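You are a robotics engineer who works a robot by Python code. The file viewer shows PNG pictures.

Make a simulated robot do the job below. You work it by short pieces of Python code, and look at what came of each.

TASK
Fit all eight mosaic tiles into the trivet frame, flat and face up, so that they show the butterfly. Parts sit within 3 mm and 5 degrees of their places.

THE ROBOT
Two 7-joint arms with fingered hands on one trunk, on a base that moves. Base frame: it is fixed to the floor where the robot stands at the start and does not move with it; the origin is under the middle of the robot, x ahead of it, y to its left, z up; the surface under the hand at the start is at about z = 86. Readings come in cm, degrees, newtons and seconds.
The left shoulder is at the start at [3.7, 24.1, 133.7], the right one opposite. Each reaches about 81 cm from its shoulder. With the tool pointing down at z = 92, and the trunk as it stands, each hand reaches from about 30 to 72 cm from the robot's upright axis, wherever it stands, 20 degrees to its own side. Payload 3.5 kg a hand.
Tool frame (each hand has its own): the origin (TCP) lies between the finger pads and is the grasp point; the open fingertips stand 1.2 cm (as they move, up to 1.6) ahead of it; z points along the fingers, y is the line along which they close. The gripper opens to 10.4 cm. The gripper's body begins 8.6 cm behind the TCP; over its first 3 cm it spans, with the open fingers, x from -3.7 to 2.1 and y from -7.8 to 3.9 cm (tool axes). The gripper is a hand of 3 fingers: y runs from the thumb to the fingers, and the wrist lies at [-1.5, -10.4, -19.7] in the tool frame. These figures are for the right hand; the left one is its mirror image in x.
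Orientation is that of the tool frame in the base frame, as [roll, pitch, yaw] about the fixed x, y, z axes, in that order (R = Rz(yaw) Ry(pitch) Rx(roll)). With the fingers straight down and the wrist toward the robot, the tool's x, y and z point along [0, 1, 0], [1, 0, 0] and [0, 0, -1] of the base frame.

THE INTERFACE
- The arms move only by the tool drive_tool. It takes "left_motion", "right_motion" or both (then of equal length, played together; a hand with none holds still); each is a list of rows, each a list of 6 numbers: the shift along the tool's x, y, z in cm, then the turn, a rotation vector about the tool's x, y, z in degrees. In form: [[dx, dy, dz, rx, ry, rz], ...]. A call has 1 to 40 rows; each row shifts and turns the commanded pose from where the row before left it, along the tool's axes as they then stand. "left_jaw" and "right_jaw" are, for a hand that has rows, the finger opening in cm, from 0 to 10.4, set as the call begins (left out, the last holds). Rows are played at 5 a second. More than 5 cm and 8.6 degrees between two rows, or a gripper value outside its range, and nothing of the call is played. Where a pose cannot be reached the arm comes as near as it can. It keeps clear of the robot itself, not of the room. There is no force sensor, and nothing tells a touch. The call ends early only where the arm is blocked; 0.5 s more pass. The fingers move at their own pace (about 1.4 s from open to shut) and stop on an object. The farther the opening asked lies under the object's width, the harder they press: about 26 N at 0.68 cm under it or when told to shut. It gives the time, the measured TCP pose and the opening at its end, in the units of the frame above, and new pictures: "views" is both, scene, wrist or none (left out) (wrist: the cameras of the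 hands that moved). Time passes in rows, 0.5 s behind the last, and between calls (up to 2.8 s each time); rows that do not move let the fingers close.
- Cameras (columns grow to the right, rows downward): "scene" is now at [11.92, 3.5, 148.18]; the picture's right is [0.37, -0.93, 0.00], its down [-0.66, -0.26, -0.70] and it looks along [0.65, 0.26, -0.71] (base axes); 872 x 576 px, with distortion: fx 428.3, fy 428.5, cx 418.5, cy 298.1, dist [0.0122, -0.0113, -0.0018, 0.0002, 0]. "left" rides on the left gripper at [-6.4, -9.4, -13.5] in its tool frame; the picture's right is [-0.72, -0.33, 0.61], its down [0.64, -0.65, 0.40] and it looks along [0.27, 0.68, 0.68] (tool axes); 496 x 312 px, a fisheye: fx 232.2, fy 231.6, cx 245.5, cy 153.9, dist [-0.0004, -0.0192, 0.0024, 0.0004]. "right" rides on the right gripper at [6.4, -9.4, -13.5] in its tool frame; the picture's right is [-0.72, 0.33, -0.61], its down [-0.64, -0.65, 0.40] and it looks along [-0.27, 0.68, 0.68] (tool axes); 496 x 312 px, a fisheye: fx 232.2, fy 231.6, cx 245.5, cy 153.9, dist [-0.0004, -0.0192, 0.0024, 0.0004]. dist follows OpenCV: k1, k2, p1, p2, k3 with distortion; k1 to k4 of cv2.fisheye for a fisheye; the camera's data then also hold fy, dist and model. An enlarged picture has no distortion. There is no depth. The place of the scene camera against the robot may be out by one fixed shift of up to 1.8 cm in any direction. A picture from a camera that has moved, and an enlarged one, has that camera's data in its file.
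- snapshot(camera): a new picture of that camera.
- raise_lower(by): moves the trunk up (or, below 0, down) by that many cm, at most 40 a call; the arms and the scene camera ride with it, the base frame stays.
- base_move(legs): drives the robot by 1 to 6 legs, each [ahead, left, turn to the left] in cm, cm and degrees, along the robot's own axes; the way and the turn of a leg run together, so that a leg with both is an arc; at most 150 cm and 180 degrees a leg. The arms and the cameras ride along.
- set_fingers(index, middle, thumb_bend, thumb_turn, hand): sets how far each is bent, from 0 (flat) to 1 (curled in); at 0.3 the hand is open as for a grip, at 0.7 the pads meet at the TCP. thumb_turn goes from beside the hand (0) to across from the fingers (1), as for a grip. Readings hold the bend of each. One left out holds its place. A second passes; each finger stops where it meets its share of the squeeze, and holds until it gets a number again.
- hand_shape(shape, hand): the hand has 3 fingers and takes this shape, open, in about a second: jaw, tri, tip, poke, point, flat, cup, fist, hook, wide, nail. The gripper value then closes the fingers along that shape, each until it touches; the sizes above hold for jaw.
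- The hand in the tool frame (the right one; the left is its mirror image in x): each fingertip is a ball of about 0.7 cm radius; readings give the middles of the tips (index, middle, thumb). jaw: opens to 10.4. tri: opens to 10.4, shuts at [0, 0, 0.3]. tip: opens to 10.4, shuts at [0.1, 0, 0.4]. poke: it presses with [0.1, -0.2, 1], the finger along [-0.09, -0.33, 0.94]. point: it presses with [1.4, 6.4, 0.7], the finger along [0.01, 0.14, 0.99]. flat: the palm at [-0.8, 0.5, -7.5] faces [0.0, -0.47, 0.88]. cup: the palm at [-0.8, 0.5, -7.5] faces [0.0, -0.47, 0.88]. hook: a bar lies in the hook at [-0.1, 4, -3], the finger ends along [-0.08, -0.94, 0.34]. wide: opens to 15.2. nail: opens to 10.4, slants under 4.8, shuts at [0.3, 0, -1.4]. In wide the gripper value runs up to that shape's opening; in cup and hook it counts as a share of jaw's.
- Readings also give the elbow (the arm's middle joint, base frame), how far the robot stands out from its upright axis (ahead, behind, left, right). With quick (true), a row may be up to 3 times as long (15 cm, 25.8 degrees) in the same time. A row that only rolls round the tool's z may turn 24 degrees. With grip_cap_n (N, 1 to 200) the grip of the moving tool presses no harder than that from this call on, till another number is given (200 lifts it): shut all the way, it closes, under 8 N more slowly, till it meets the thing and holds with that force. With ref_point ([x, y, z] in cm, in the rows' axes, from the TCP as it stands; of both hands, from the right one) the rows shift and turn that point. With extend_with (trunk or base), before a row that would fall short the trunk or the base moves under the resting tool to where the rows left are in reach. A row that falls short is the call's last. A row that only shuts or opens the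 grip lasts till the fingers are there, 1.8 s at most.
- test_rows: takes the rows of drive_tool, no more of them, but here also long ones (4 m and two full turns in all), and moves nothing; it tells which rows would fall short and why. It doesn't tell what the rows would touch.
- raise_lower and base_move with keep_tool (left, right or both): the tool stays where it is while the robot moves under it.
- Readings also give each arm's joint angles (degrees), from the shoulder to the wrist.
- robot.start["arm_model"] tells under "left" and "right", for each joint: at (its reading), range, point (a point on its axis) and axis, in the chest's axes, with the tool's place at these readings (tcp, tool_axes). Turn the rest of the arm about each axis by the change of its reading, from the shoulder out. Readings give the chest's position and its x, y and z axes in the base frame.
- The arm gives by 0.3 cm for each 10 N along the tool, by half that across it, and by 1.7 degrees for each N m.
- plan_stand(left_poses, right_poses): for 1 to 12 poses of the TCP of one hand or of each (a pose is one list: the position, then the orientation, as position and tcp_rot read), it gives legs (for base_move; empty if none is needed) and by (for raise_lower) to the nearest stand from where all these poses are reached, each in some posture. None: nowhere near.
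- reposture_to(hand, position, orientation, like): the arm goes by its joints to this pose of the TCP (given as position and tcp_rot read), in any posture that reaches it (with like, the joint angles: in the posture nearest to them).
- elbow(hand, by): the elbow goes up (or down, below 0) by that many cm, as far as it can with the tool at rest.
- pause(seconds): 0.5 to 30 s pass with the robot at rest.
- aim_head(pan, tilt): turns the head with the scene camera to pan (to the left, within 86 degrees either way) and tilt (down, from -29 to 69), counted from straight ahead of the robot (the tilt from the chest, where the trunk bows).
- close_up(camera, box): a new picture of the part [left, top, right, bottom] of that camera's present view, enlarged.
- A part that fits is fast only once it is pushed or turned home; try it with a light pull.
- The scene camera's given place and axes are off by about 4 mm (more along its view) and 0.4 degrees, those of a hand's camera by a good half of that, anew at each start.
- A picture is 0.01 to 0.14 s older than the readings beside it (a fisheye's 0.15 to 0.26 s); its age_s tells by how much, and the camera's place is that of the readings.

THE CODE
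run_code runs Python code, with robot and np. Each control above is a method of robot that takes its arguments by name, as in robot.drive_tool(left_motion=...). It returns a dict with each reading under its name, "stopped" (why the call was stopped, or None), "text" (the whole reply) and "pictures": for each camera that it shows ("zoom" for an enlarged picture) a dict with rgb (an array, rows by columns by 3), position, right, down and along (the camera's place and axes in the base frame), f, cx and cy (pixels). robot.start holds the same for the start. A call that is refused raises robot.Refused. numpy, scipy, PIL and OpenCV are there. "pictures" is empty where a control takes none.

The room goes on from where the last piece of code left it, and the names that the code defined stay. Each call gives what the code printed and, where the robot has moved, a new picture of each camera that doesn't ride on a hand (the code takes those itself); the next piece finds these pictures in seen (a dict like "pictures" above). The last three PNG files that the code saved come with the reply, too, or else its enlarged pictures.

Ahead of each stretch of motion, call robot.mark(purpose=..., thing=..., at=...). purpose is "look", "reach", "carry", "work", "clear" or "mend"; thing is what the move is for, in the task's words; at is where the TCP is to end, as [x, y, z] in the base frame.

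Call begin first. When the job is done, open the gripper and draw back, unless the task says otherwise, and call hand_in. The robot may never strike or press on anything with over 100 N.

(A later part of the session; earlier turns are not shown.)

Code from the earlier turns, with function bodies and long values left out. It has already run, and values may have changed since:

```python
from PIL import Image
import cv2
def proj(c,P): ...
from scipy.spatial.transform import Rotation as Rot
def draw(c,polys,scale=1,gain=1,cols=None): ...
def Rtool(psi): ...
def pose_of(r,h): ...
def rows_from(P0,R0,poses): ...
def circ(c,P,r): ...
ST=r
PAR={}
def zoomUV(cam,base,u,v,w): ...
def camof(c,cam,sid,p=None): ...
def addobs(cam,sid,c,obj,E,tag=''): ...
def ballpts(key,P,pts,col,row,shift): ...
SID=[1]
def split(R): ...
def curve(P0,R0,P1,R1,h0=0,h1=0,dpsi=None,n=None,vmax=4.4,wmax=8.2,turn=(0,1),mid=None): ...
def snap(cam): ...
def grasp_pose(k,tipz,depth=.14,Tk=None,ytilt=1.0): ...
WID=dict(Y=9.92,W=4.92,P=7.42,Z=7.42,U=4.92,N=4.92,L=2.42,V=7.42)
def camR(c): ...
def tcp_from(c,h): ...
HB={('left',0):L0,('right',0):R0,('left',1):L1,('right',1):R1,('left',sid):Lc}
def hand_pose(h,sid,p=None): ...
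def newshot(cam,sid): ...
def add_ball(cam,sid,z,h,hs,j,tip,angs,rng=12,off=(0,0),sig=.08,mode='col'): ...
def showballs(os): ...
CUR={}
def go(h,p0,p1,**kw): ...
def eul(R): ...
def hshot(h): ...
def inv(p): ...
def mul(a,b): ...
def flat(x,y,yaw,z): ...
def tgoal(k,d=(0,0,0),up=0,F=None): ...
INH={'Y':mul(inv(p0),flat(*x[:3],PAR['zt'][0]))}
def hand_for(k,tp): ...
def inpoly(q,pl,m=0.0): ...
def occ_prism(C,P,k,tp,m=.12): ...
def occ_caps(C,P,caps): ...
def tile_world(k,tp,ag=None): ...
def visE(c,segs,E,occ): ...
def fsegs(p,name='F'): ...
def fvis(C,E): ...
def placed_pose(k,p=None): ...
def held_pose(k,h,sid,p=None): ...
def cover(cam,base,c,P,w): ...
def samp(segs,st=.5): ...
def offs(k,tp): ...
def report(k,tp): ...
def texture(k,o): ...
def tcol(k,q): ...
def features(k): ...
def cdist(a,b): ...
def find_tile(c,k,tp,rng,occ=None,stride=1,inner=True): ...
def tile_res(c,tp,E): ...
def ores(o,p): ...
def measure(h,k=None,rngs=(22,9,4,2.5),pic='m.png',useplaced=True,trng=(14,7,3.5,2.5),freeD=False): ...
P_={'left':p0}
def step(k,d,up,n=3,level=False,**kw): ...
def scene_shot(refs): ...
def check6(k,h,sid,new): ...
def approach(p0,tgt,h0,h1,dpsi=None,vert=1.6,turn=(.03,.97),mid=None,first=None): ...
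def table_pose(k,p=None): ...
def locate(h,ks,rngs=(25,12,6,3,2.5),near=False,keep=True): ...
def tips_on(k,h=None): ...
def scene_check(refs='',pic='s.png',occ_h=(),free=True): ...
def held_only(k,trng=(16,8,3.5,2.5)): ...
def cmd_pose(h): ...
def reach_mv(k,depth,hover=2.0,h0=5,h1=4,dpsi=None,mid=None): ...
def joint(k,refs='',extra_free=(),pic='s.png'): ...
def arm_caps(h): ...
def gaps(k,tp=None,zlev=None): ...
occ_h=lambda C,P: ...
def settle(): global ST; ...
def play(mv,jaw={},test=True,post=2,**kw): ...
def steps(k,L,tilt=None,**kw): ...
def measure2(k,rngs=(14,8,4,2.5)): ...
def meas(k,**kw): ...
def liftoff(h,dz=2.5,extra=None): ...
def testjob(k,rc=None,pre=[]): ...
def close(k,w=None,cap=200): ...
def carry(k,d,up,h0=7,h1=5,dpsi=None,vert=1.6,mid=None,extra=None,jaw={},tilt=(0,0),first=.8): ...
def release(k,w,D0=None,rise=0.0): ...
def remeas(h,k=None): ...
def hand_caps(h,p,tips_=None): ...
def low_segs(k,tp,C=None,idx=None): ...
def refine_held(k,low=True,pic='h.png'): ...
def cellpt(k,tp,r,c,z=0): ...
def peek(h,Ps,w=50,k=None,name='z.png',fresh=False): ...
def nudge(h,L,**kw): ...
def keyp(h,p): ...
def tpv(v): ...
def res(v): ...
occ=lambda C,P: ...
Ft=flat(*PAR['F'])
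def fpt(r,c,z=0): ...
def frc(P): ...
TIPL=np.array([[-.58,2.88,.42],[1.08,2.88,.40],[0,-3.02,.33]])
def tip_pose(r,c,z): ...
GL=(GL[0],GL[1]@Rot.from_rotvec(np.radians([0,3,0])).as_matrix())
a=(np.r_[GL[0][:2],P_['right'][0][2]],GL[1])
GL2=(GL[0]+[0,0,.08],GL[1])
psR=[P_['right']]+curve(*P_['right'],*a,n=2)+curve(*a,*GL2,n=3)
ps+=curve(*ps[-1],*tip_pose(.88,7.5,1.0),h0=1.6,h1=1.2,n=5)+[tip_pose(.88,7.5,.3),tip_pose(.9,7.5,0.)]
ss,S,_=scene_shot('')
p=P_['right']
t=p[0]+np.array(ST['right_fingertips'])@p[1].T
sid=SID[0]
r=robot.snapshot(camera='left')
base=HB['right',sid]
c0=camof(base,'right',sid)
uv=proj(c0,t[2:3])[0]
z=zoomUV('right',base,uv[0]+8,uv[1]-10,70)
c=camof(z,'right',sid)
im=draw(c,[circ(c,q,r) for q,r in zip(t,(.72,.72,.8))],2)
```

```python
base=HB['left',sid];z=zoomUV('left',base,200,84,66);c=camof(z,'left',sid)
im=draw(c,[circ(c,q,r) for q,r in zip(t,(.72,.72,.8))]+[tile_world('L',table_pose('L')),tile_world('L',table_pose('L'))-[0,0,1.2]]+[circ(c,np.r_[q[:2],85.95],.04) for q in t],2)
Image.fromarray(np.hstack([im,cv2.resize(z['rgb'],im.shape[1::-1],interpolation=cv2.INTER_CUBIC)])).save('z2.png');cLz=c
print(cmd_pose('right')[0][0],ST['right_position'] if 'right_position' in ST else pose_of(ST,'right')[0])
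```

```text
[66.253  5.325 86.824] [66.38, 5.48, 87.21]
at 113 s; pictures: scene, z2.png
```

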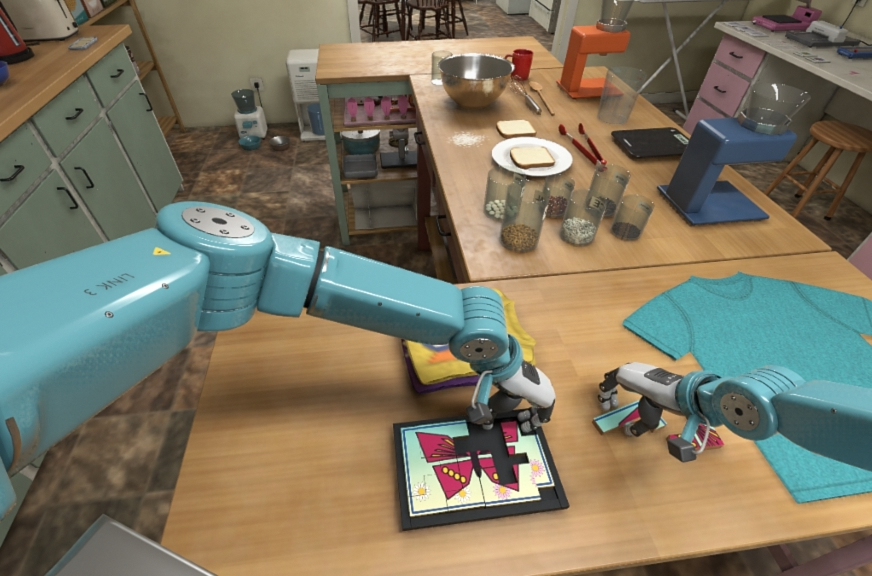

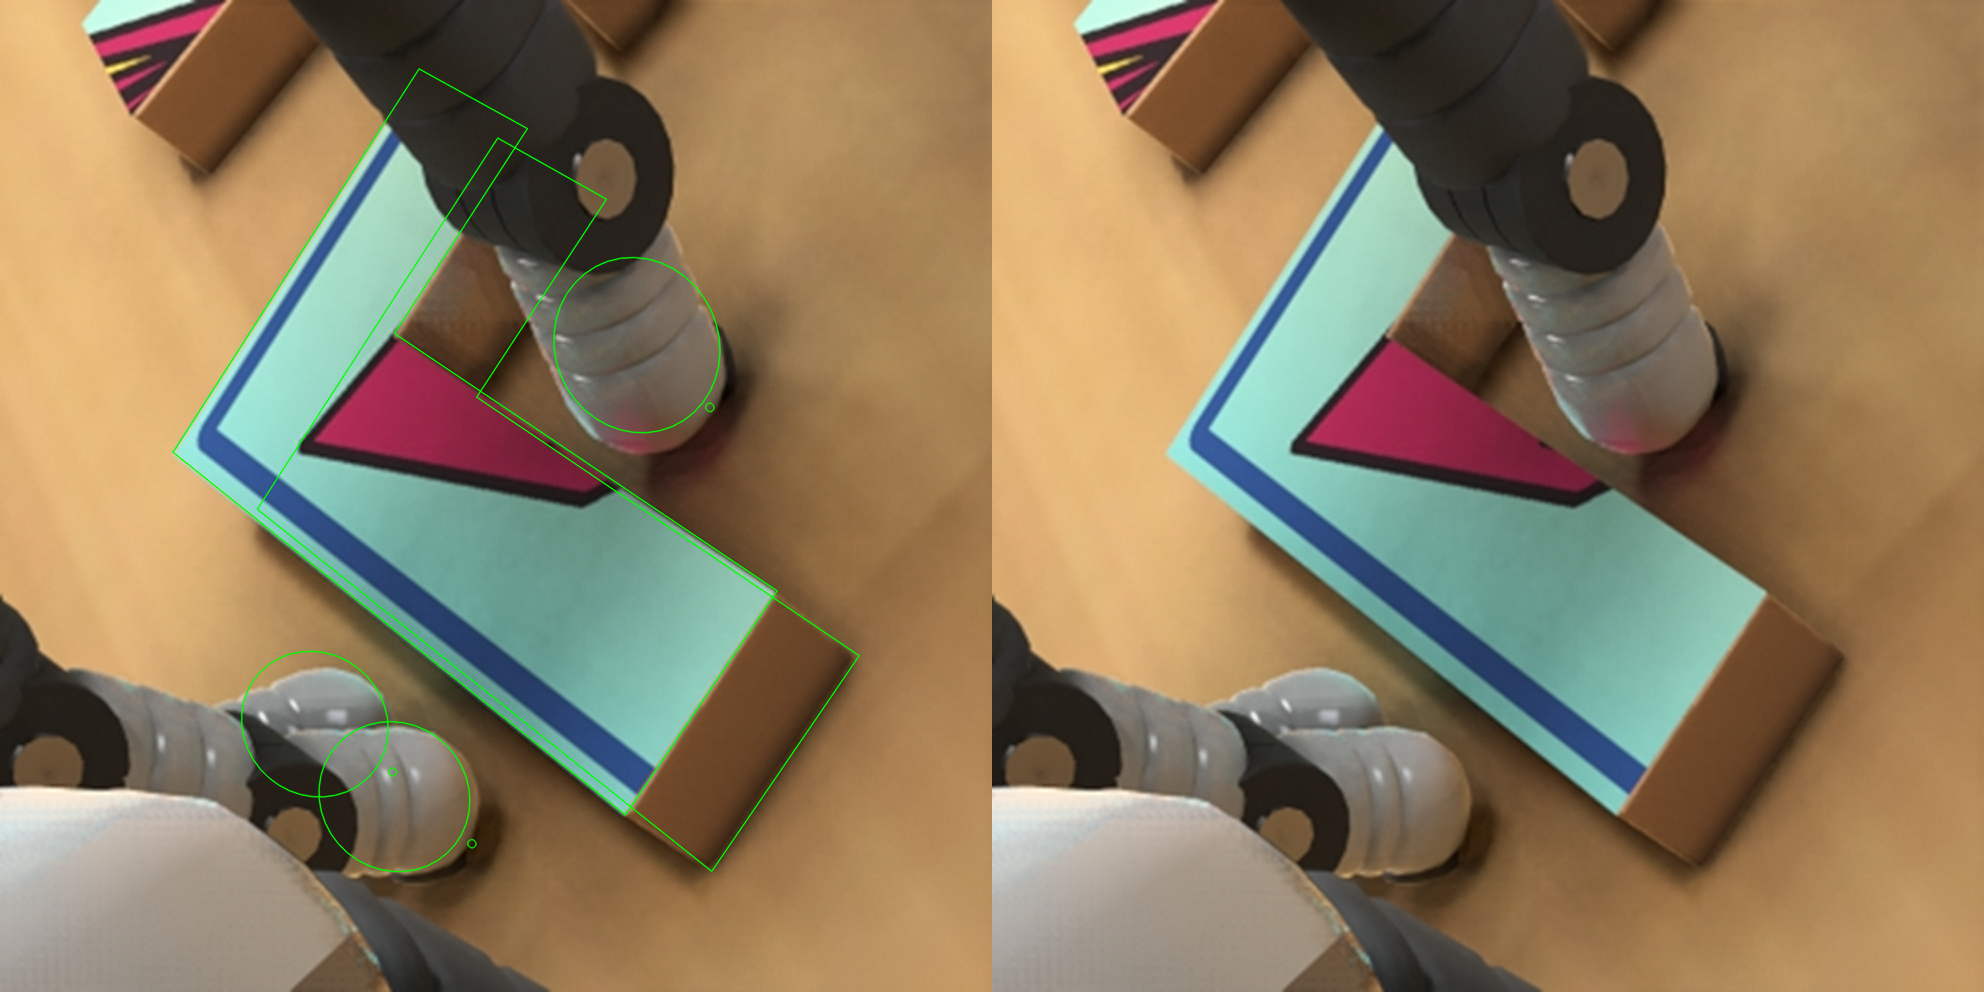

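```python
ps=[tip_pose(1.15,7.47,0),tip_pose(1.45,7.47,0),tip_pose(1.68,7.47,0),tip_pose(1.78,7.47,0)]
p=P_['right'];Rn=p[1]@Rot.from_rotvec(np.radians([2,-1.5,0])).as_matrix();th=np.array([0,-2.45,.3]);gR=(p[0]+p[1]@th-Rn@th+[0,0,.44],Rn)
t0=np.array([[.6,2.44,.4],[-1.1,2.44,.4],th]);print((gR[0]+t0@Rn.T-(p[0]+t0@p[1].T)).round(2))
robot.mark(purpose='mend',thing='mosaic tile N',at=ps[-1][0].round(1).tolist())
r=play({'left':(P_['left'],ps),'right':(p,curve(*p,*gR,n=3))})
CUR['right']=(CUR['right'][0]-[0,0,.39],CUR['right'][1])
locate('right','LV',rngs=(14,6,3,2.5),near=True);tips_on('L');print('cmd',cmd_pose('right')[0][0])
PAR['DN'][0]=-.03
remeas('left','N');p=P_['left'];print(frc(p[0]+TIPL@p[1].T))
```

```text
[[-0.   -0.    0.25]
 [-0.   -0.    0.3 ]
 [ 0.    0.    0.44]]
left 6 rows; stopped None read [62.83 23.29 89.24] read-aim [0.095 0.048 0.046] [0.172 0.413 0.174] w 4.25 [[-0.62, 2.91, 0.43], [1.02, 2.85, 0.4], [0.05, -3.08, 0.43]] [70.8, 18.0, -104.3, 82.9, 64.2, -42.2, 14.3] chest z 133.9
right 6 rows; stopped None read [66.4   5.46 87.2 ] read-aim [ 0.314 -0.106 -0.529] [ 0.565 -0.196  0.632] w 3.42 [[0.65, 2.45, 0.43], [-1.13, 2.43, 0.37], [-0.07, -2.45, 0.29]] [77.8, 25.9, -122.1, 67.6, 89.4, -13.2, 3.4] chest z 133.9
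right 64 true [66.116  5.541 87.371] [-179.432   -0.432  108.593] sd [0.013 0.018 0.011 0.058 0.045 0.015] -aim [ 0.03  -0.025  0.032] [ 0.446 -0.376  0.424] [('L', 216, 213, 0.08), ('V', 227, 221, 0.16)]
  tips (row, col, over the top): [[-0.51, 5.32, -0.23], [-0.51, 6.03, -0.18], [1.45, 5.62, -0.04]]
cmd [66.218  5.298 87.164]
left 64 true [62.717 23.225 89.134] [-168.876    0.317    4.152] -aim [-0.018 -0.017 -0.06 ] [0.101 0.325 0.226] res {'DN': (322, 0.18), 'DZ': (631, 0.21), 'DY': (427, 0.21), 'DU': (298, 0.23), 'DW': (589, 0.2), 'F': (404, 0.05), 'DP': (550, 0.23)}
{'Y': array([-0.021,  0.068,  0.047]), 'W': array([0.007, 0.061, 0.597]), 'P': array([0.053, 0.123, 0.15 ]), 'Z': array([0.05 , 0.053, 0.407]), 'U': array([-0.057, -0.018, -0.285]), 'N': array([-0.02 , -0.002, -0.895])}
  free fit N 322 0.12
  tile off its place (far,left,up) [-0.019 -0.006 -0.007] turn [-0.058 -0.19  -0.815] bottom over floor -0.02 0.01
[[1.79, 7.48, -0.06], [1.12, 7.48, -0.05], [1.56, 5.17, 1.16]]
at 115 s; pictures: scene, l.png, m.png
```

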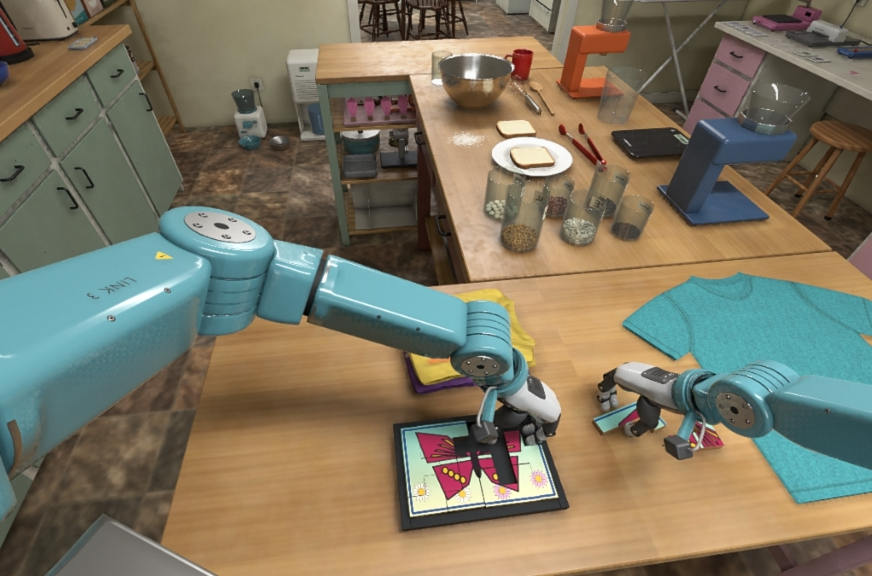

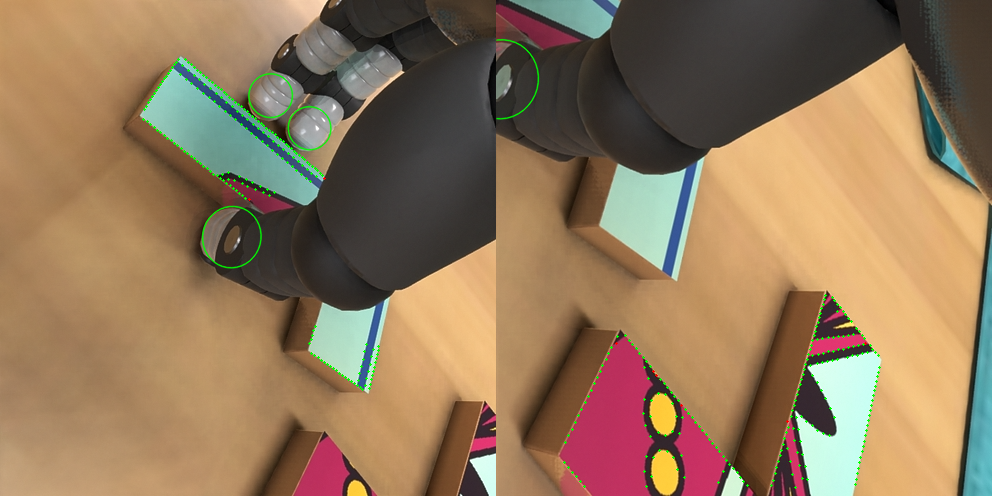

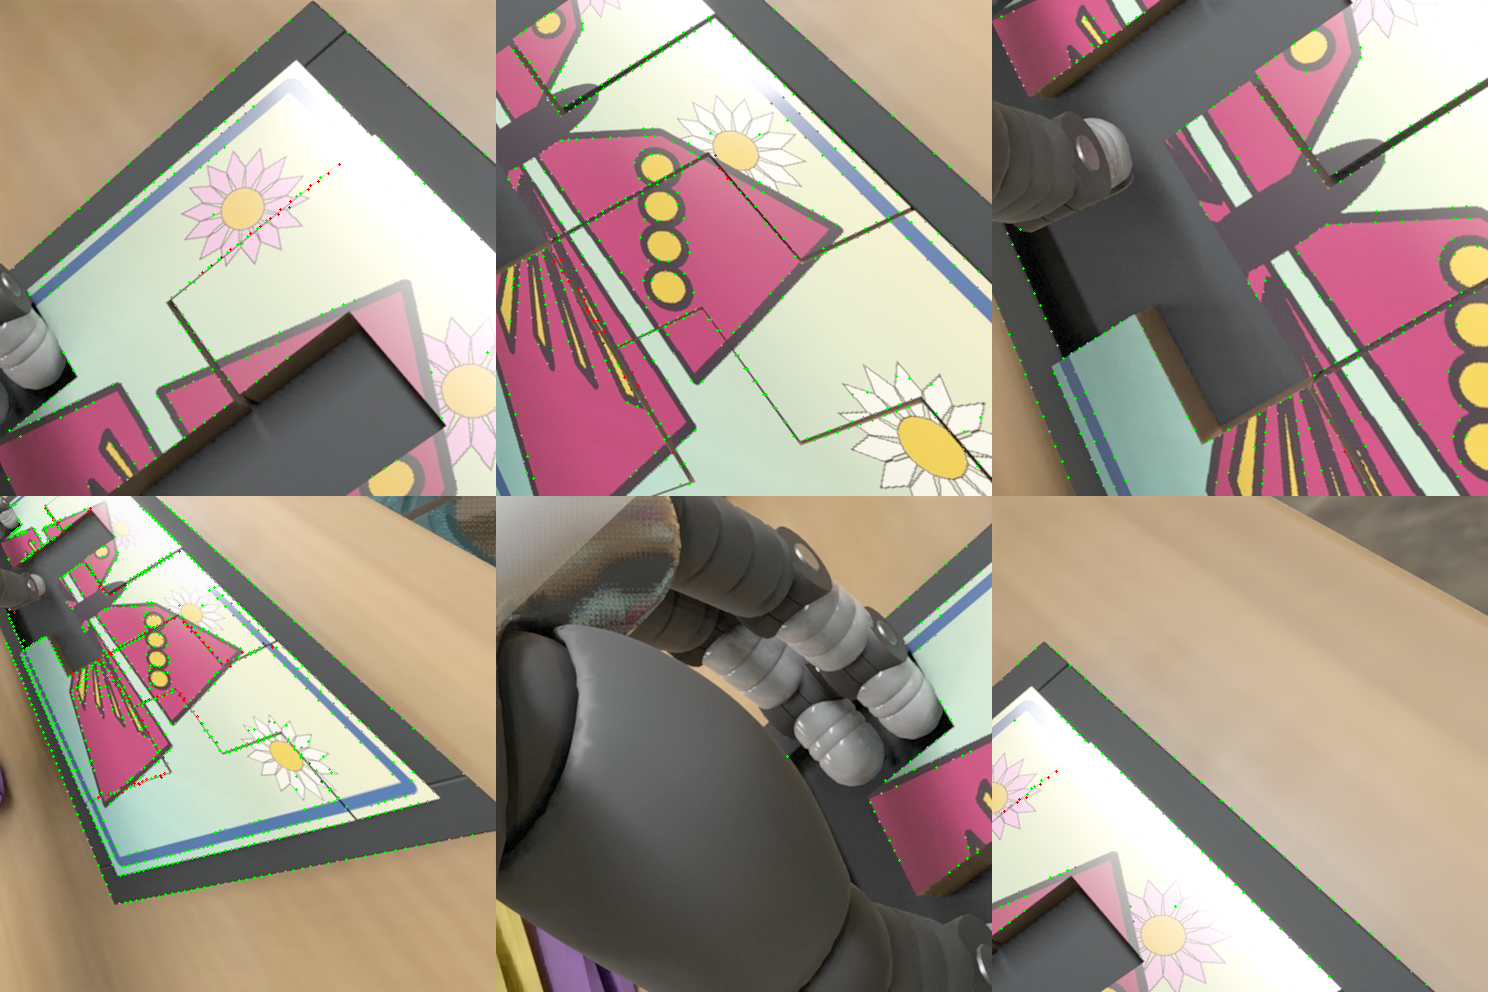

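```python
cL=cmd_pose('left')[0];REST=(np.array([52.,52.,98.]),Rtool(-86));a0=(cL[0]+Ft[1]@np.array([.3,0,.5]),cL[1])
full=[a0]+curve(*a0,*REST,h0=7,h1=0,n=11,turn=(.2,1));psL,psL2=full[:4],full[4:];print([p[0].round(1).tolist() for p in full])
p=P_['right'];gR=(p[0]-.12*p[1][:,1]*[1,1,0],p[1]);INH['L']=mul(inv(gR),table_pose('L'))
robot.mark(purpose='mend',thing='mosaic tile L',at=gR[0].round(1).tolist())
r=play({'left':(cL,psL),'right':(p,[gR])},jaw={'right':WID['L']-.95},post=1)
held_only('L');P_['right']=hand_pose('right',SID[0]);print('cmd',cmd_pose('right')[0][0])
```

```text
[[63.2, 23.2, 89.8], [63.0, 23.8, 91.4], [61.9, 26.4, 93.4], [60.8, 29.4, 94.6], [59.5, 32.6, 95.5], [58.3, 35.7, 96.2], [57.1, 39.0, 96.7], [55.8, 42.2, 97.2], [54.6, 45.4, 97.5], [53.3, 48.6, 97.8], [52.4, 50.9, 97.9], [52.0, 52.0, 98.0]]
left 5 rows; stopped None read [60.66 29.3  94.77] read-aim [-0.108 -0.116  0.128] [0.006 0.078 0.029] w 4.26 [[-0.62, 2.91, 0.43], [1.02, 2.85, 0.4], [0.05, -3.08, 0.43]] [75.8, 32.4, -104.2, 106.9, 57.6, -47.4, 24.5] chest z 133.67
right 5 rows; stopped None read [66.07  5.32 87.18] read-aim [ 0.068 -0.183 -0.191] [0.117 0.179 0.209] w 1.89 [[0.57, 1.58, 0.46], [-1.11, 1.63, 0.42], [0.02, -1.69, 0.27]] [77.0, 26.7, -120.1, 68.1, 87.3, -14.3, 4.0] chest z 133.67
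  in-hand change [-0.025  0.051  0.051 -0.096  0.351 -0.917] sd [0.01  0.008 0.014 0.247 0.189 0.151] 175 173 0.09
  tips on tile [[-0.11, 5.36, -0.28], [-0.14, 6.03, -0.26], [1.19, 5.61, -0.09]]
cmd [66.147  5.277 87.218]
at 116 s; pictures: scene, h.png
```

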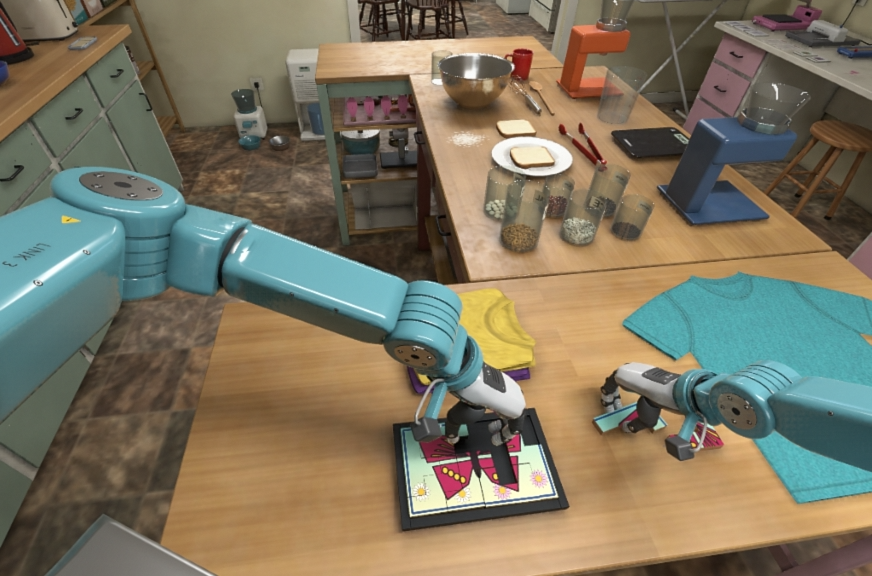

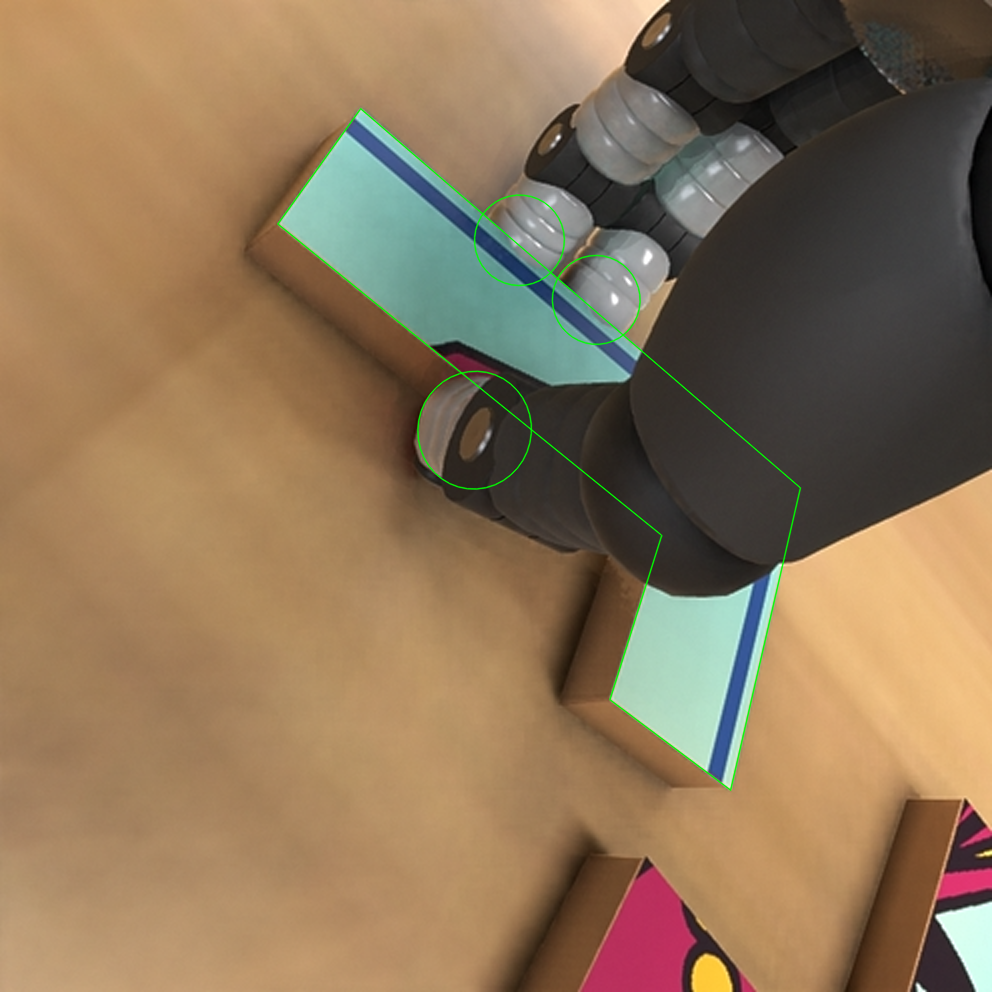

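```python
INH0=INH['L'];cR=cmd_pose('right')[0];cL=cmd_pose('left')[0]
robot.mark(purpose='carry',thing='mosaic tile L',at=hand_for('L',tgoal('L',up=.3))[0].round(1).tolist())
psL2=curve(*cL,*REST,n=7)
r=play({'left':(cL,psL2),'right':(cR,[(cR[0]+[0,0,z],cR[1]) for z in(0,0,0,.3,.8,1.3,1.6)])},jaw={'left':8.})
held_only('L');p=hand_pose('right',SID[0]);tp=mul(p,INH['L']);print('tile tilt',np.degrees(Rot.from_matrix(tp[1]).as_euler('xyz')),'since closing',np.degrees(Rot.from_matrix(INH0[1].T@INH['L'][1]).as_rotvec()))
```

```text
NOT PLAYED left hand would fall short: row 6, 7 (row 6: joint 4 at its end (1 is at the shoulder); short by 0.8 cm and 0.0 degrees; the last pose is in reach with the trunk moved by 5.0 cm; with extend_with the robot looks for a place from which the rows are in reach)
left fingertips at the last pose, as now bent (base frame): [[51.6, 49.1, 97.6], [53.3, 49.2, 97.6], [51.8, 55.1, 97.6]]
right fingertips at the last pose, as now bent (base frame): [[67.5, 6.3, 88.4], [68.0, 4.8, 88.3], [64.5, 4.7, 88.6]]
  in-hand change [-0.001  0.001  0.     0.004  0.006 -0.002] sd [0.011 0.008 0.014 0.249 0.193 0.154] 175 173 0.1
  tips on tile [[-0.11, 5.36, -0.28], [-0.14, 6.03, -0.26], [1.19, 5.61, -0.09]]
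tile tilt [-0.095  0.356 17.359] since closing [ 0.004  0.006 -0.002]
at 116 s; pictures: scene, h.png
```

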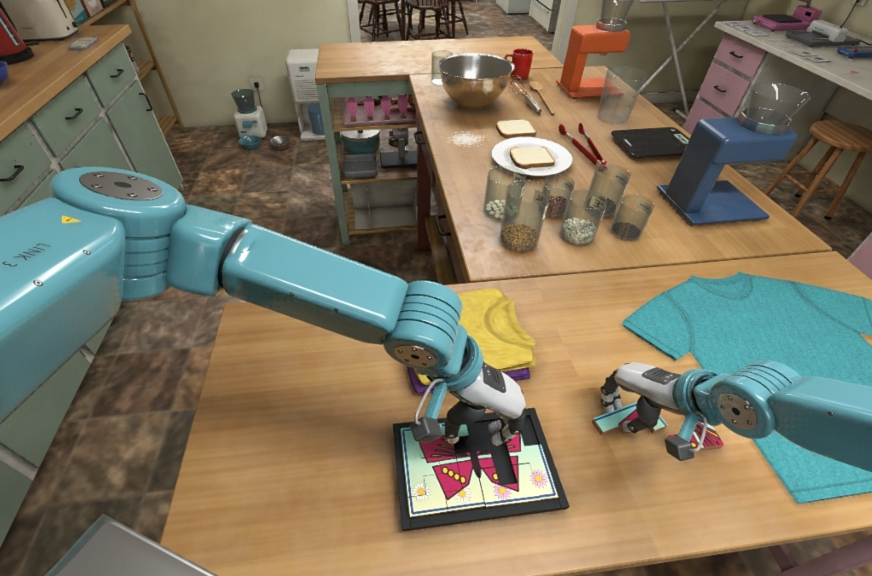

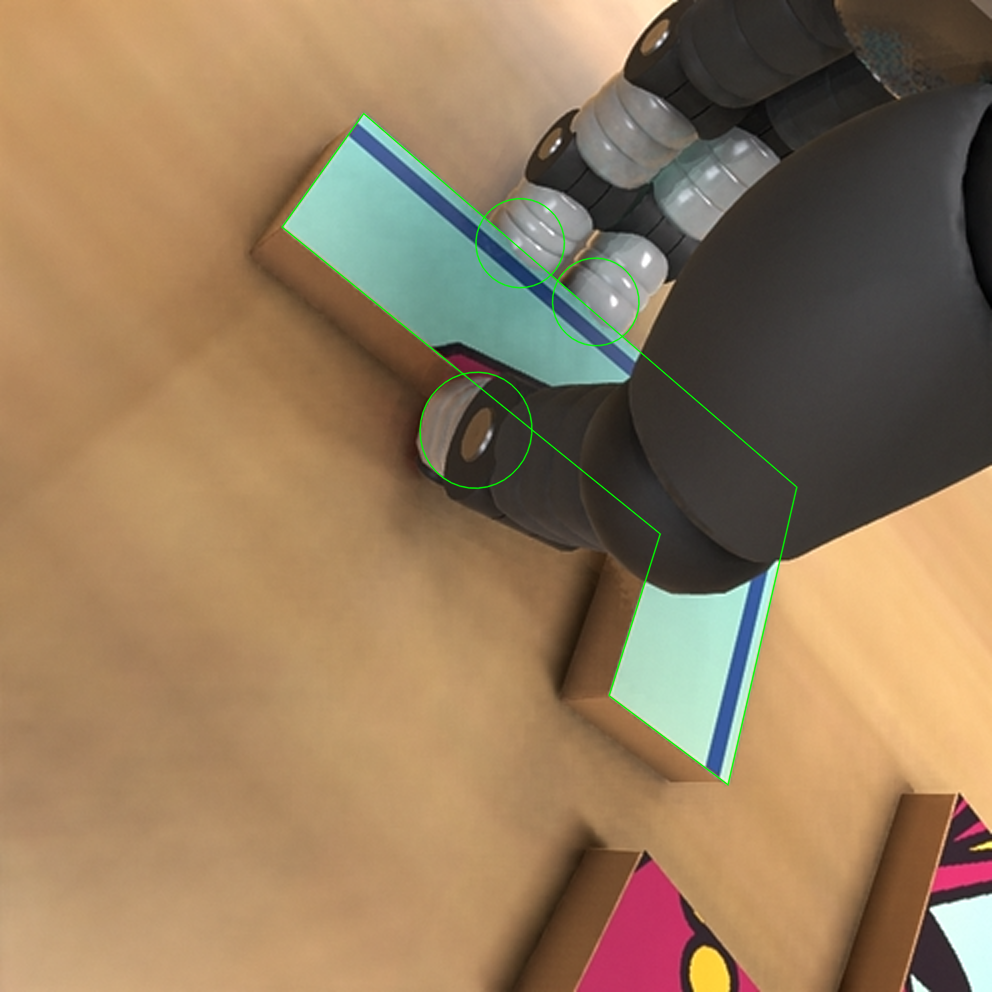

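```python
for Pq in([56,52,96],[58,52,96],[59,50,95]):
    REST=(np.array(Pq,float),Rtool(-86));psL2=curve(*cL,*REST,n=7);t=robot.test_rows(left_motion=rows_from(*cL,psL2))['text'].split('\n')[0];print(Pq,t)
    if t.startswith('every'):break
assert t.startswith('every')
r=play({'left':(cL,psL2),'right':(cR,[(cR[0]+[0,0,z],cR[1]) for z in(0,0,0,.3,.8,1.3,1.6)])},jaw={'left':8.})
held_only('L');p=hand_pose('right',SID[0]);tp=mul(p,INH['L']);print('tile tilt',np.degrees(Rot.from_matrix(tp[1]).as_euler('xyz')),'since closing',np.degrees(Rot.from_matrix(INH0[1].T@INH['L'][1]).as_rotvec()))
```

```text
[56, 52, 96] every row is in reach
left 9 rows; stopped None read [56.04 52.02 96.05] read-aim [0.04 0.02 0.05] [ 0.107 -0.093  0.2  ] w 7.92 [[-0.6, 4.61, 0.35], [1.18, 4.6, 0.39], [-0.02, -4.82, 0.34]] [70.4, 85.0, -114.6, 136.3, 49.4, -24.3, 2.5] chest z 133.75
right 9 rows; stopped None read [66.21  5.26 88.82] read-aim [ 0.063 -0.017  0.002] [ 0.232 -0.093  0.182] w 1.99 [[0.59, 1.5, 0.28], [-1.11, 1.63, 0.42], [-0.05, -1.68, 0.31]] [79.2, 27.9, -120.3, 71.0, 85.1, -15.6, 7.0] chest z 133.75
  in-hand change [-0.04  -0.034 -0.07   1.863  0.125 -0.069] sd [0.011 0.009 0.015 0.241 0.2   0.154] 172 169 0.11
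  tips on tile [[-0.09, 5.34, -0.11], [-0.16, 6.02, -0.21], [1.17, 5.62, -0.11]]
tile tilt [ 1.736  0.877 17.319] since closing [ 1.867  0.132 -0.071]
at 118 s; pictures: scene, h.png
```

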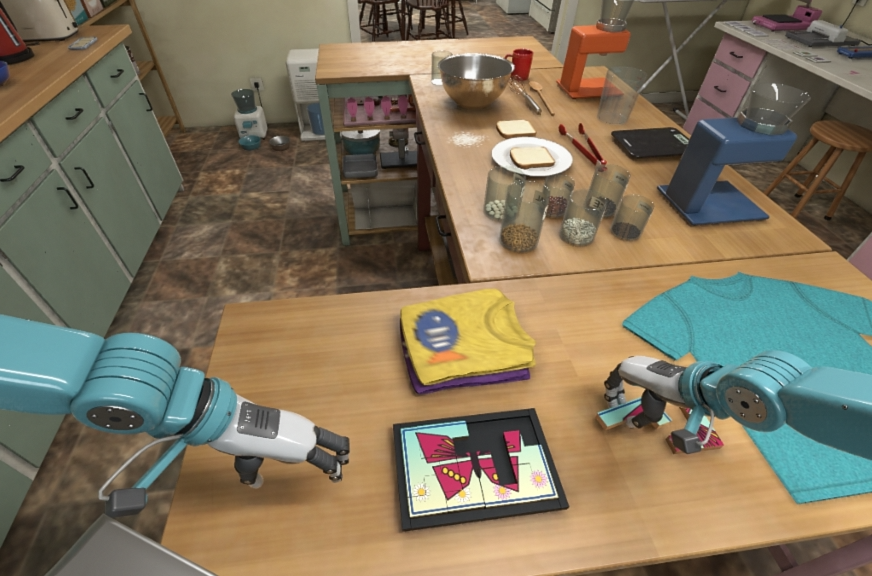

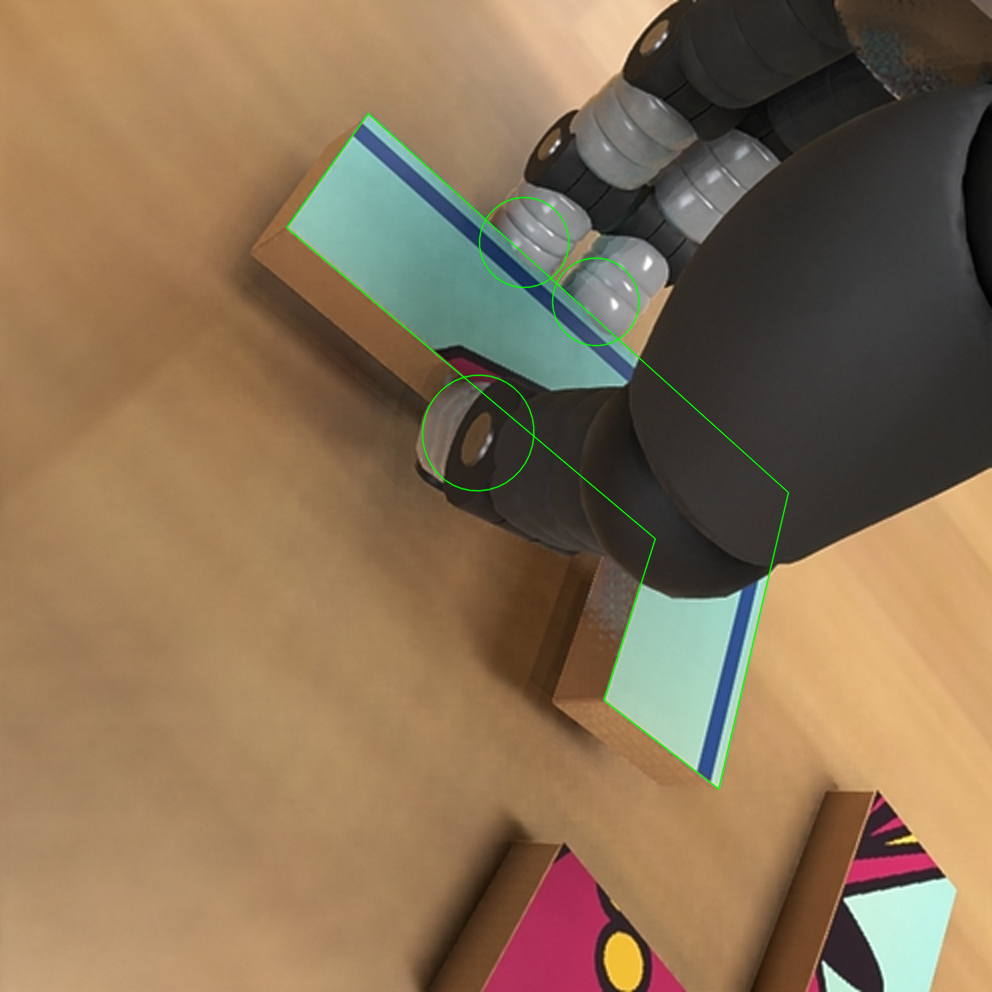

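```python
held_only('L');print('since closing',np.degrees(Rot.from_matrix(INH0[1].T@INH['L'][1]).as_rotvec()))
_=scene_check('')
```

```text
in-hand change [ 0.     0.    -0.002 -0.017 -0.005 -0.01 ] sd [0.011 0.009 0.015 0.242 0.202 0.154] 172 171 0.1
  tips on tile [[-0.09, 5.34, -0.1], [-0.16, 6.02, -0.2], [1.17, 5.62, -0.11]]
since closing [ 1.85   0.126 -0.081]
frame [59.955 28.993  3.925 87.602] was [59.955 28.993  3.925 87.602]
  Y [-0.03   0.1    0.013] was [-0.021  0.068  0.047] 0.17
  W [-0.003  0.092  0.545] was [0.007 0.061 0.597] 0.16
  P [0.046 0.147 0.185] was [0.053 0.123 0.15 ] 0.14
  Z [0.039 0.079 0.369] was [0.05  0.053 0.407] 0.14
  U [-0.075  0.003 -0.309] was [-0.057 -0.018 -0.285] 0.21
  N [-0.037  0.013 -0.862] was [-0.02  -0.002 -0.895] 0.27
at 118 s; pictures: h.png, s.png
```

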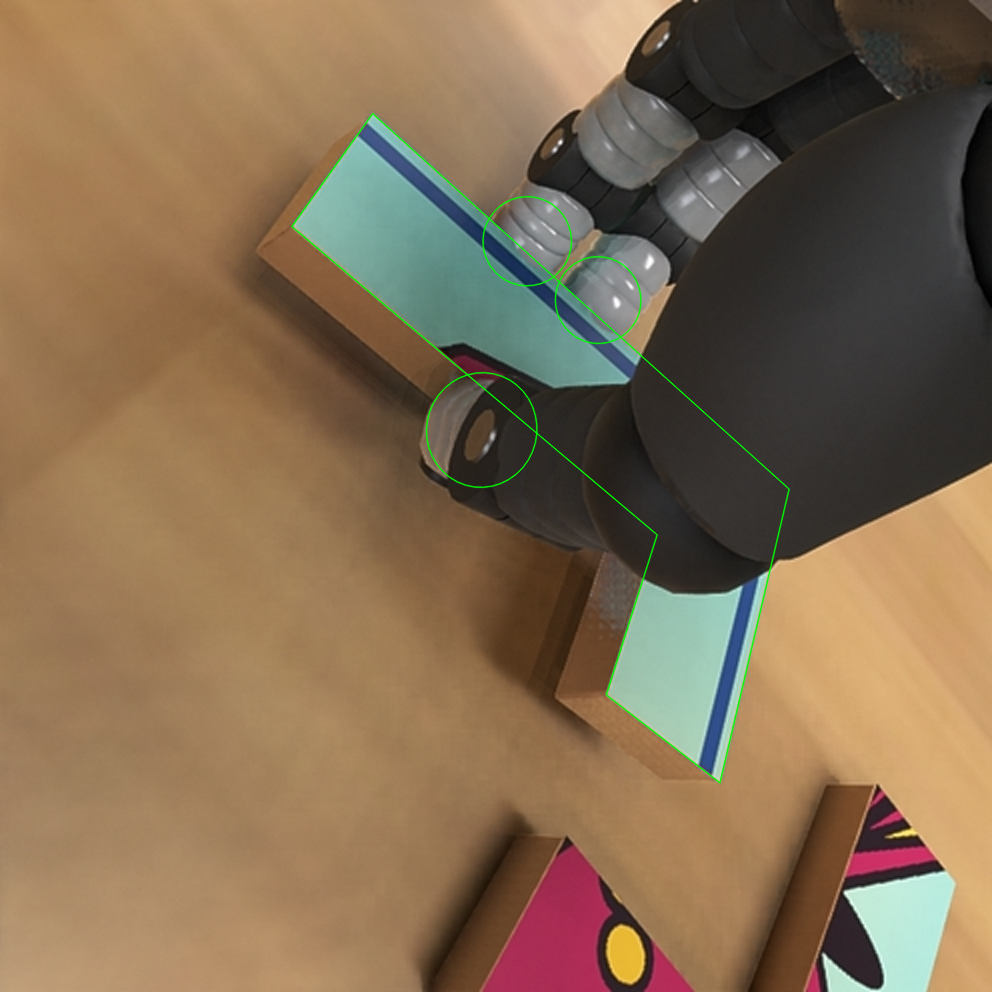

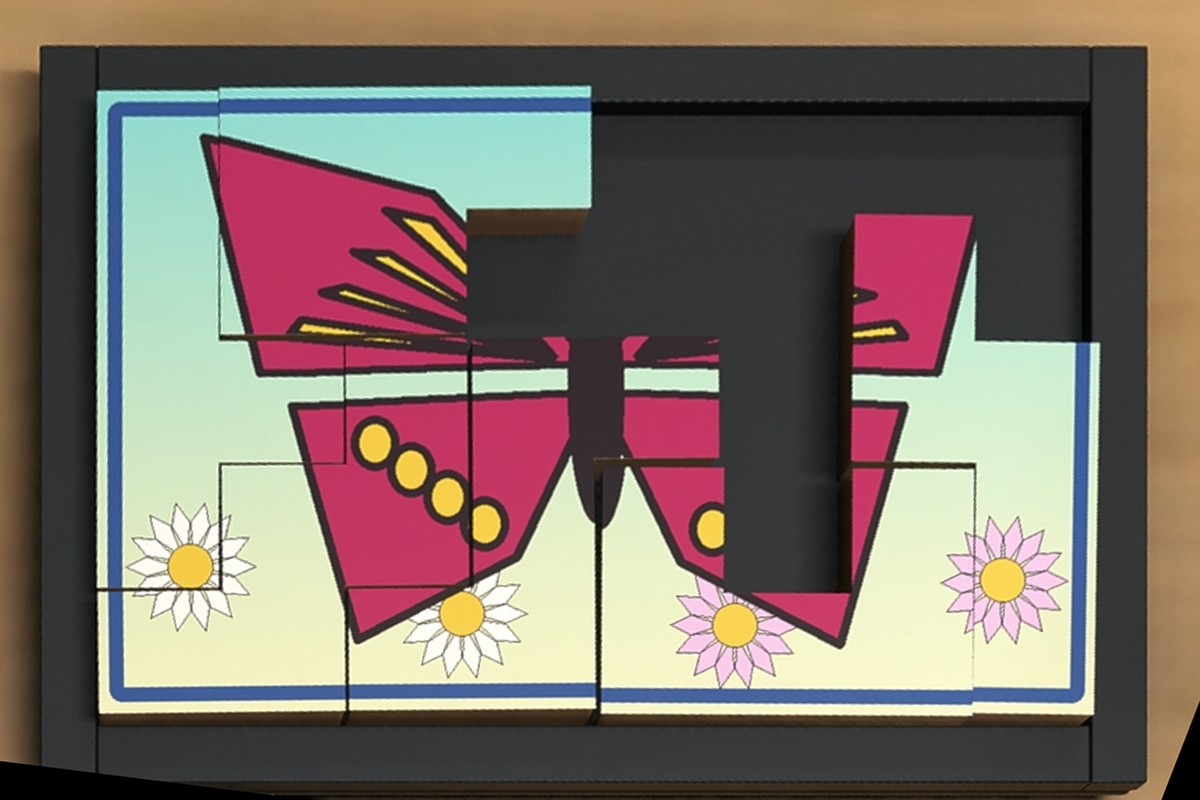

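```python
g=tgoal('L',np.array([.1,-.1,0]),2.0);tgt=hand_for('L',g);c=cmd_pose('right')[0]
robot.mark(purpose='carry',thing='mosaic tile L',at=hand_for('L',tgoal('L',up=.3))[0].round(1).tolist())
ps=curve(*c,tgt[0]+[0,0,1.2],tgt[1],h0=3.5,h1=1.5,n=8,turn=(.05,.95))+[(tgt[0]+[0,0,.4],tgt[1]),tgt];print([p[0].round(1).tolist() for p in ps])
r=play({'right':(c,ps)})
meas('L');refine_held('L',low=False);print('since closing',np.degrees(Rot.from_matrix(INH0[1].T@INH['L'][1]).as_rotvec()))
```

```text
[[66.1, 6.2, 90.0], [66.0, 9.2, 91.1], [65.8, 12.4, 91.7], [65.7, 15.6, 92.1], [65.6, 18.8, 92.3], [65.4, 22.1, 92.3], [65.4, 24.3, 92.1], [65.3, 25.3, 91.6], [65.3, 25.3, 90.8], [65.3, 25.3, 90.4]]
right 12 rows; stopped None read [65.33 25.25 90.4 ] read-aim [ 0.013 -0.035 -0.026] [ 0.023  0.072 -0.142] w 1.92 [[0.59, 1.5, 0.28], [-1.11, 1.63, 0.42], [-0.05, -1.68, 0.31]] [68.0, 12.3, -104.7, 88.7, 27.6, -54.4, 71.3] chest z 133.79
right 67 true [65.181 25.411 90.577] [-179.868    1.25    94.995] -aim [-0.135  0.126  0.151] [ 0.079  0.008 -0.245] res {'DN': (286, 0.2), 'DZ': (709, 0.19), 'DY': (694, 0.21), 'DU': (499, 0.22), 'DW': (769, 0.18), 'F': (499, 0.09), 'DP': (813, 0.19)}
  in-hand change [ 0.012  0.027 -0.014  0.086  0.189  0.584] sd [0.011 0.009 0.014 0.23  0.185 0.146] 175 173 0.09
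  tile off its place (far,left,up) [-0.022  0.064  2.134] turn [0.166 0.191 0.34 ] bottom over floor 2.12 2.15
   {'Y': array([-0.017,  0.067,  0.024]), 'W': array([0.014, 0.06 , 0.573]), 'P': array([0.056, 0.118, 0.26 ]), 'Z': array([0.06 , 0.048, 0.423]), 'U': array([-0.052, -0.025, -0.305]), 'N': array([-0.013, -0.012, -0.765])}
  gaps {'rim': 0.081, 'P': 0.13, 'N': -0.055}
  refined sd [0.006 0.004 0.007 0.12  0.089 0.076] [(118, 0.1), (54, 0.19)]
  tile off its place (far,left,up) [-0.018  0.054  2.125] turn [0.191 0.326 0.306] bottom over floor 2.1 2.15
  gaps {'rim': 0.083, 'P': 0.141, 'N': -0.046}
since closing [1.962 0.442 0.474]
at 121 s; pictures: scene, m.png, h.png
```

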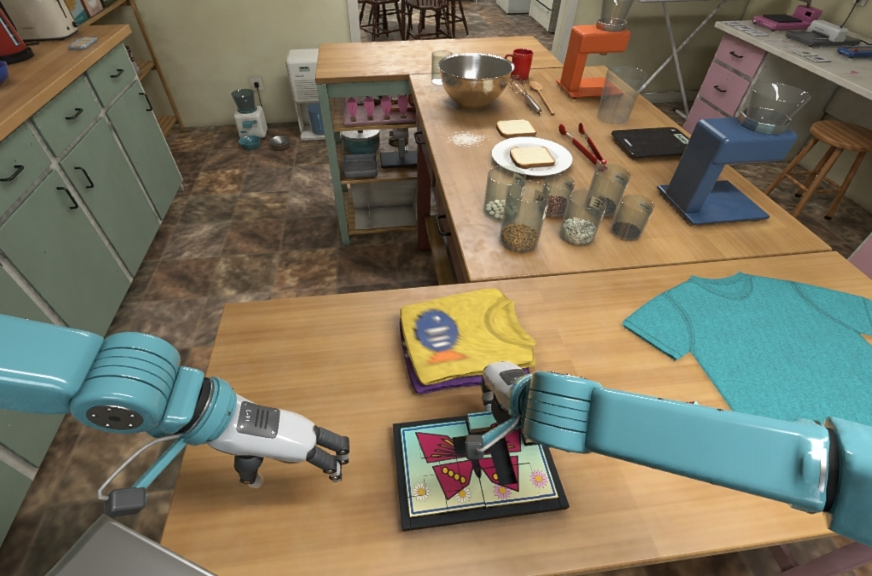

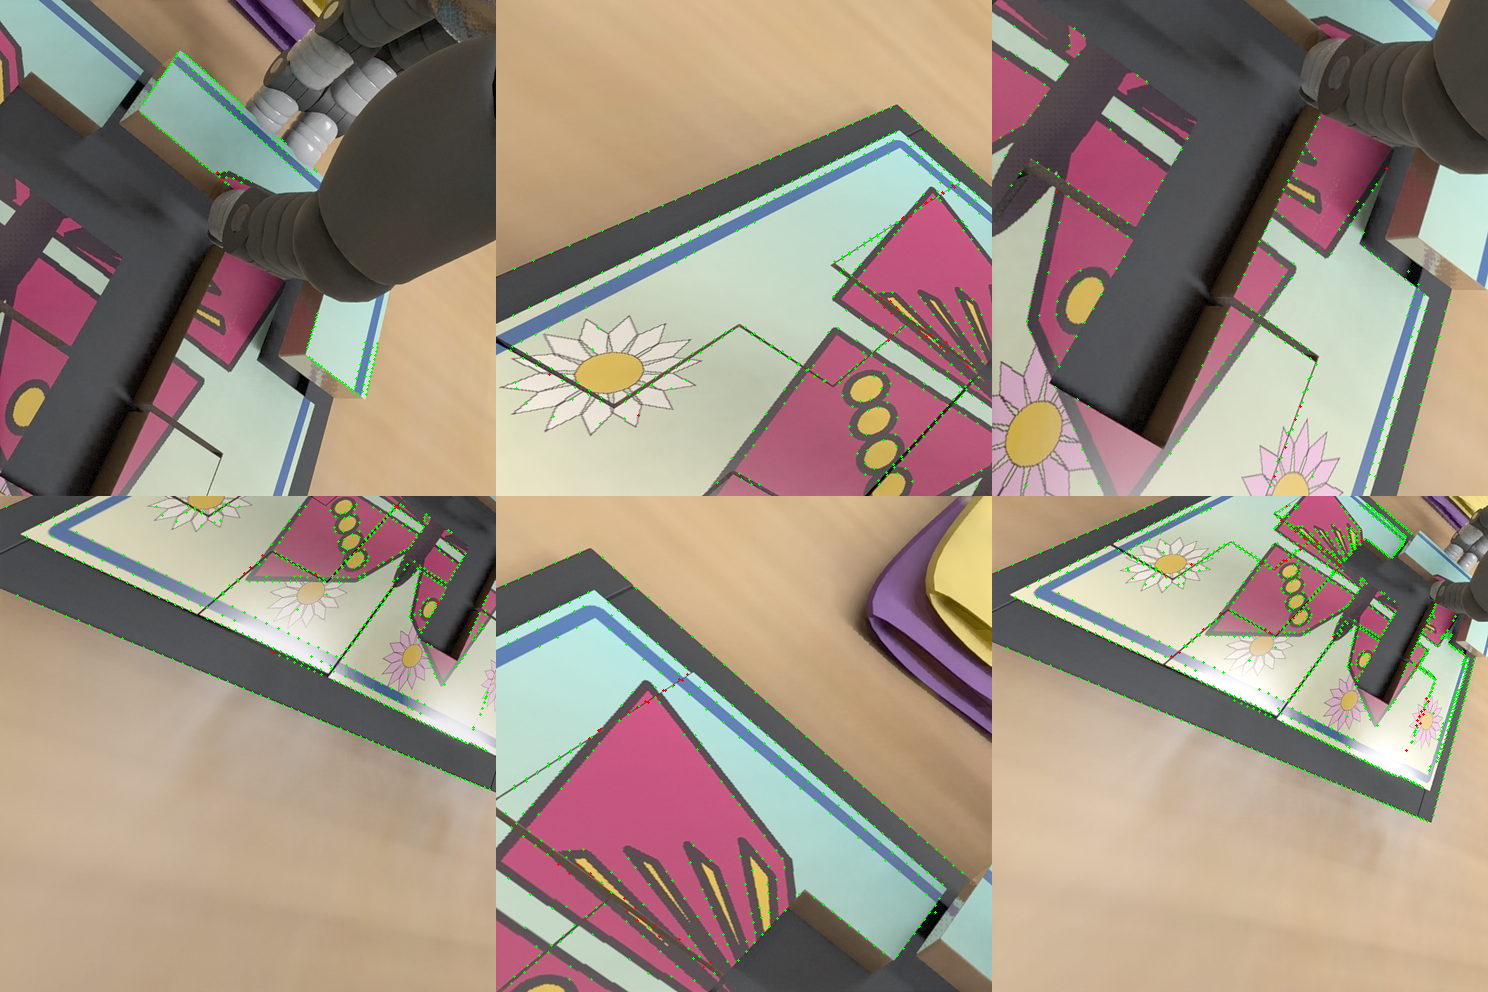

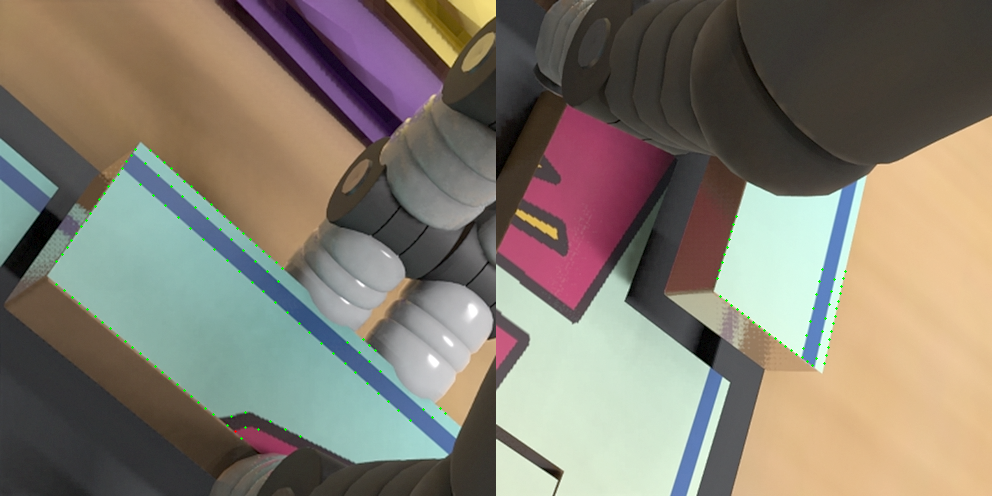

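```python
steps('L',[((.05,-.09,0),1.6),((.05,-.09,0),.95)],tilt=(0,0))
meas('L');refine_held('L',low=False)
```

```text
move [ 0.086 -0.14  -1.178] [-0.169 -0.339 -0.306]
right 4 rows; stopped None read [65.48 25.12 89.34] read-aim [ 0.212 -0.151 -0.058] [-0.252 -0.03   0.418] w 1.92 [[0.59, 1.5, 0.28], [-1.11, 1.63, 0.42], [-0.05, -1.68, 0.31]] [66.5, 11.6, -105.1, 86.6, 25.6, -53.4, 71.5] chest z 133.79
  dq [-1.5 -0.7 -0.4 -2.1 -2.   1.   0.2]
right 68 true [65.312 25.26  89.384] [179.645   1.777  94.985] -aim [ 0.044 -0.011 -0.015] [-0.316 -0.19   0.307] res {'DN': (179, 0.17), 'DZ': (570, 0.17), 'DY': (499, 0.18), 'DU': (417, 0.23), 'DW': (510, 0.2), 'F': (347, 0.09), 'DP': (595, 0.18)}
  in-hand change [-0.007  0.016  0.012 -0.011 -0.098  0.011] sd [0.011 0.009 0.014 0.227 0.182 0.145] 175 173 0.09
  tile off its place (far,left,up) [ 0.096 -0.092  0.955] turn [-0.338 -0.267  0.318] bottom over floor 0.92 0.99
   {'Y': array([-0.015,  0.068,  0.029]), 'W': array([0.014, 0.06 , 0.556]), 'P': array([0.057, 0.117, 0.231]), 'Z': array([0.059, 0.05 , 0.417]), 'U': array([-0.052, -0.022, -0.302]), 'N': array([-0.014, -0.007, -0.759])}
  gaps {'rim': -0.045, 'P': 0.296, 'N': 0.115}
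  refined sd [0.005 0.004 0.007 0.119 0.088 0.076] [(118, 0.1), (54, 0.18)]
  tile off its place (far,left,up) [ 0.102 -0.104  0.945] turn [-0.321 -0.111  0.264] bottom over floor 0.91 0.97
  gaps {'rim': -0.045, 'P': 0.309, 'N': 0.126}
at 122 s; pictures: scene, m.png, h.png
```

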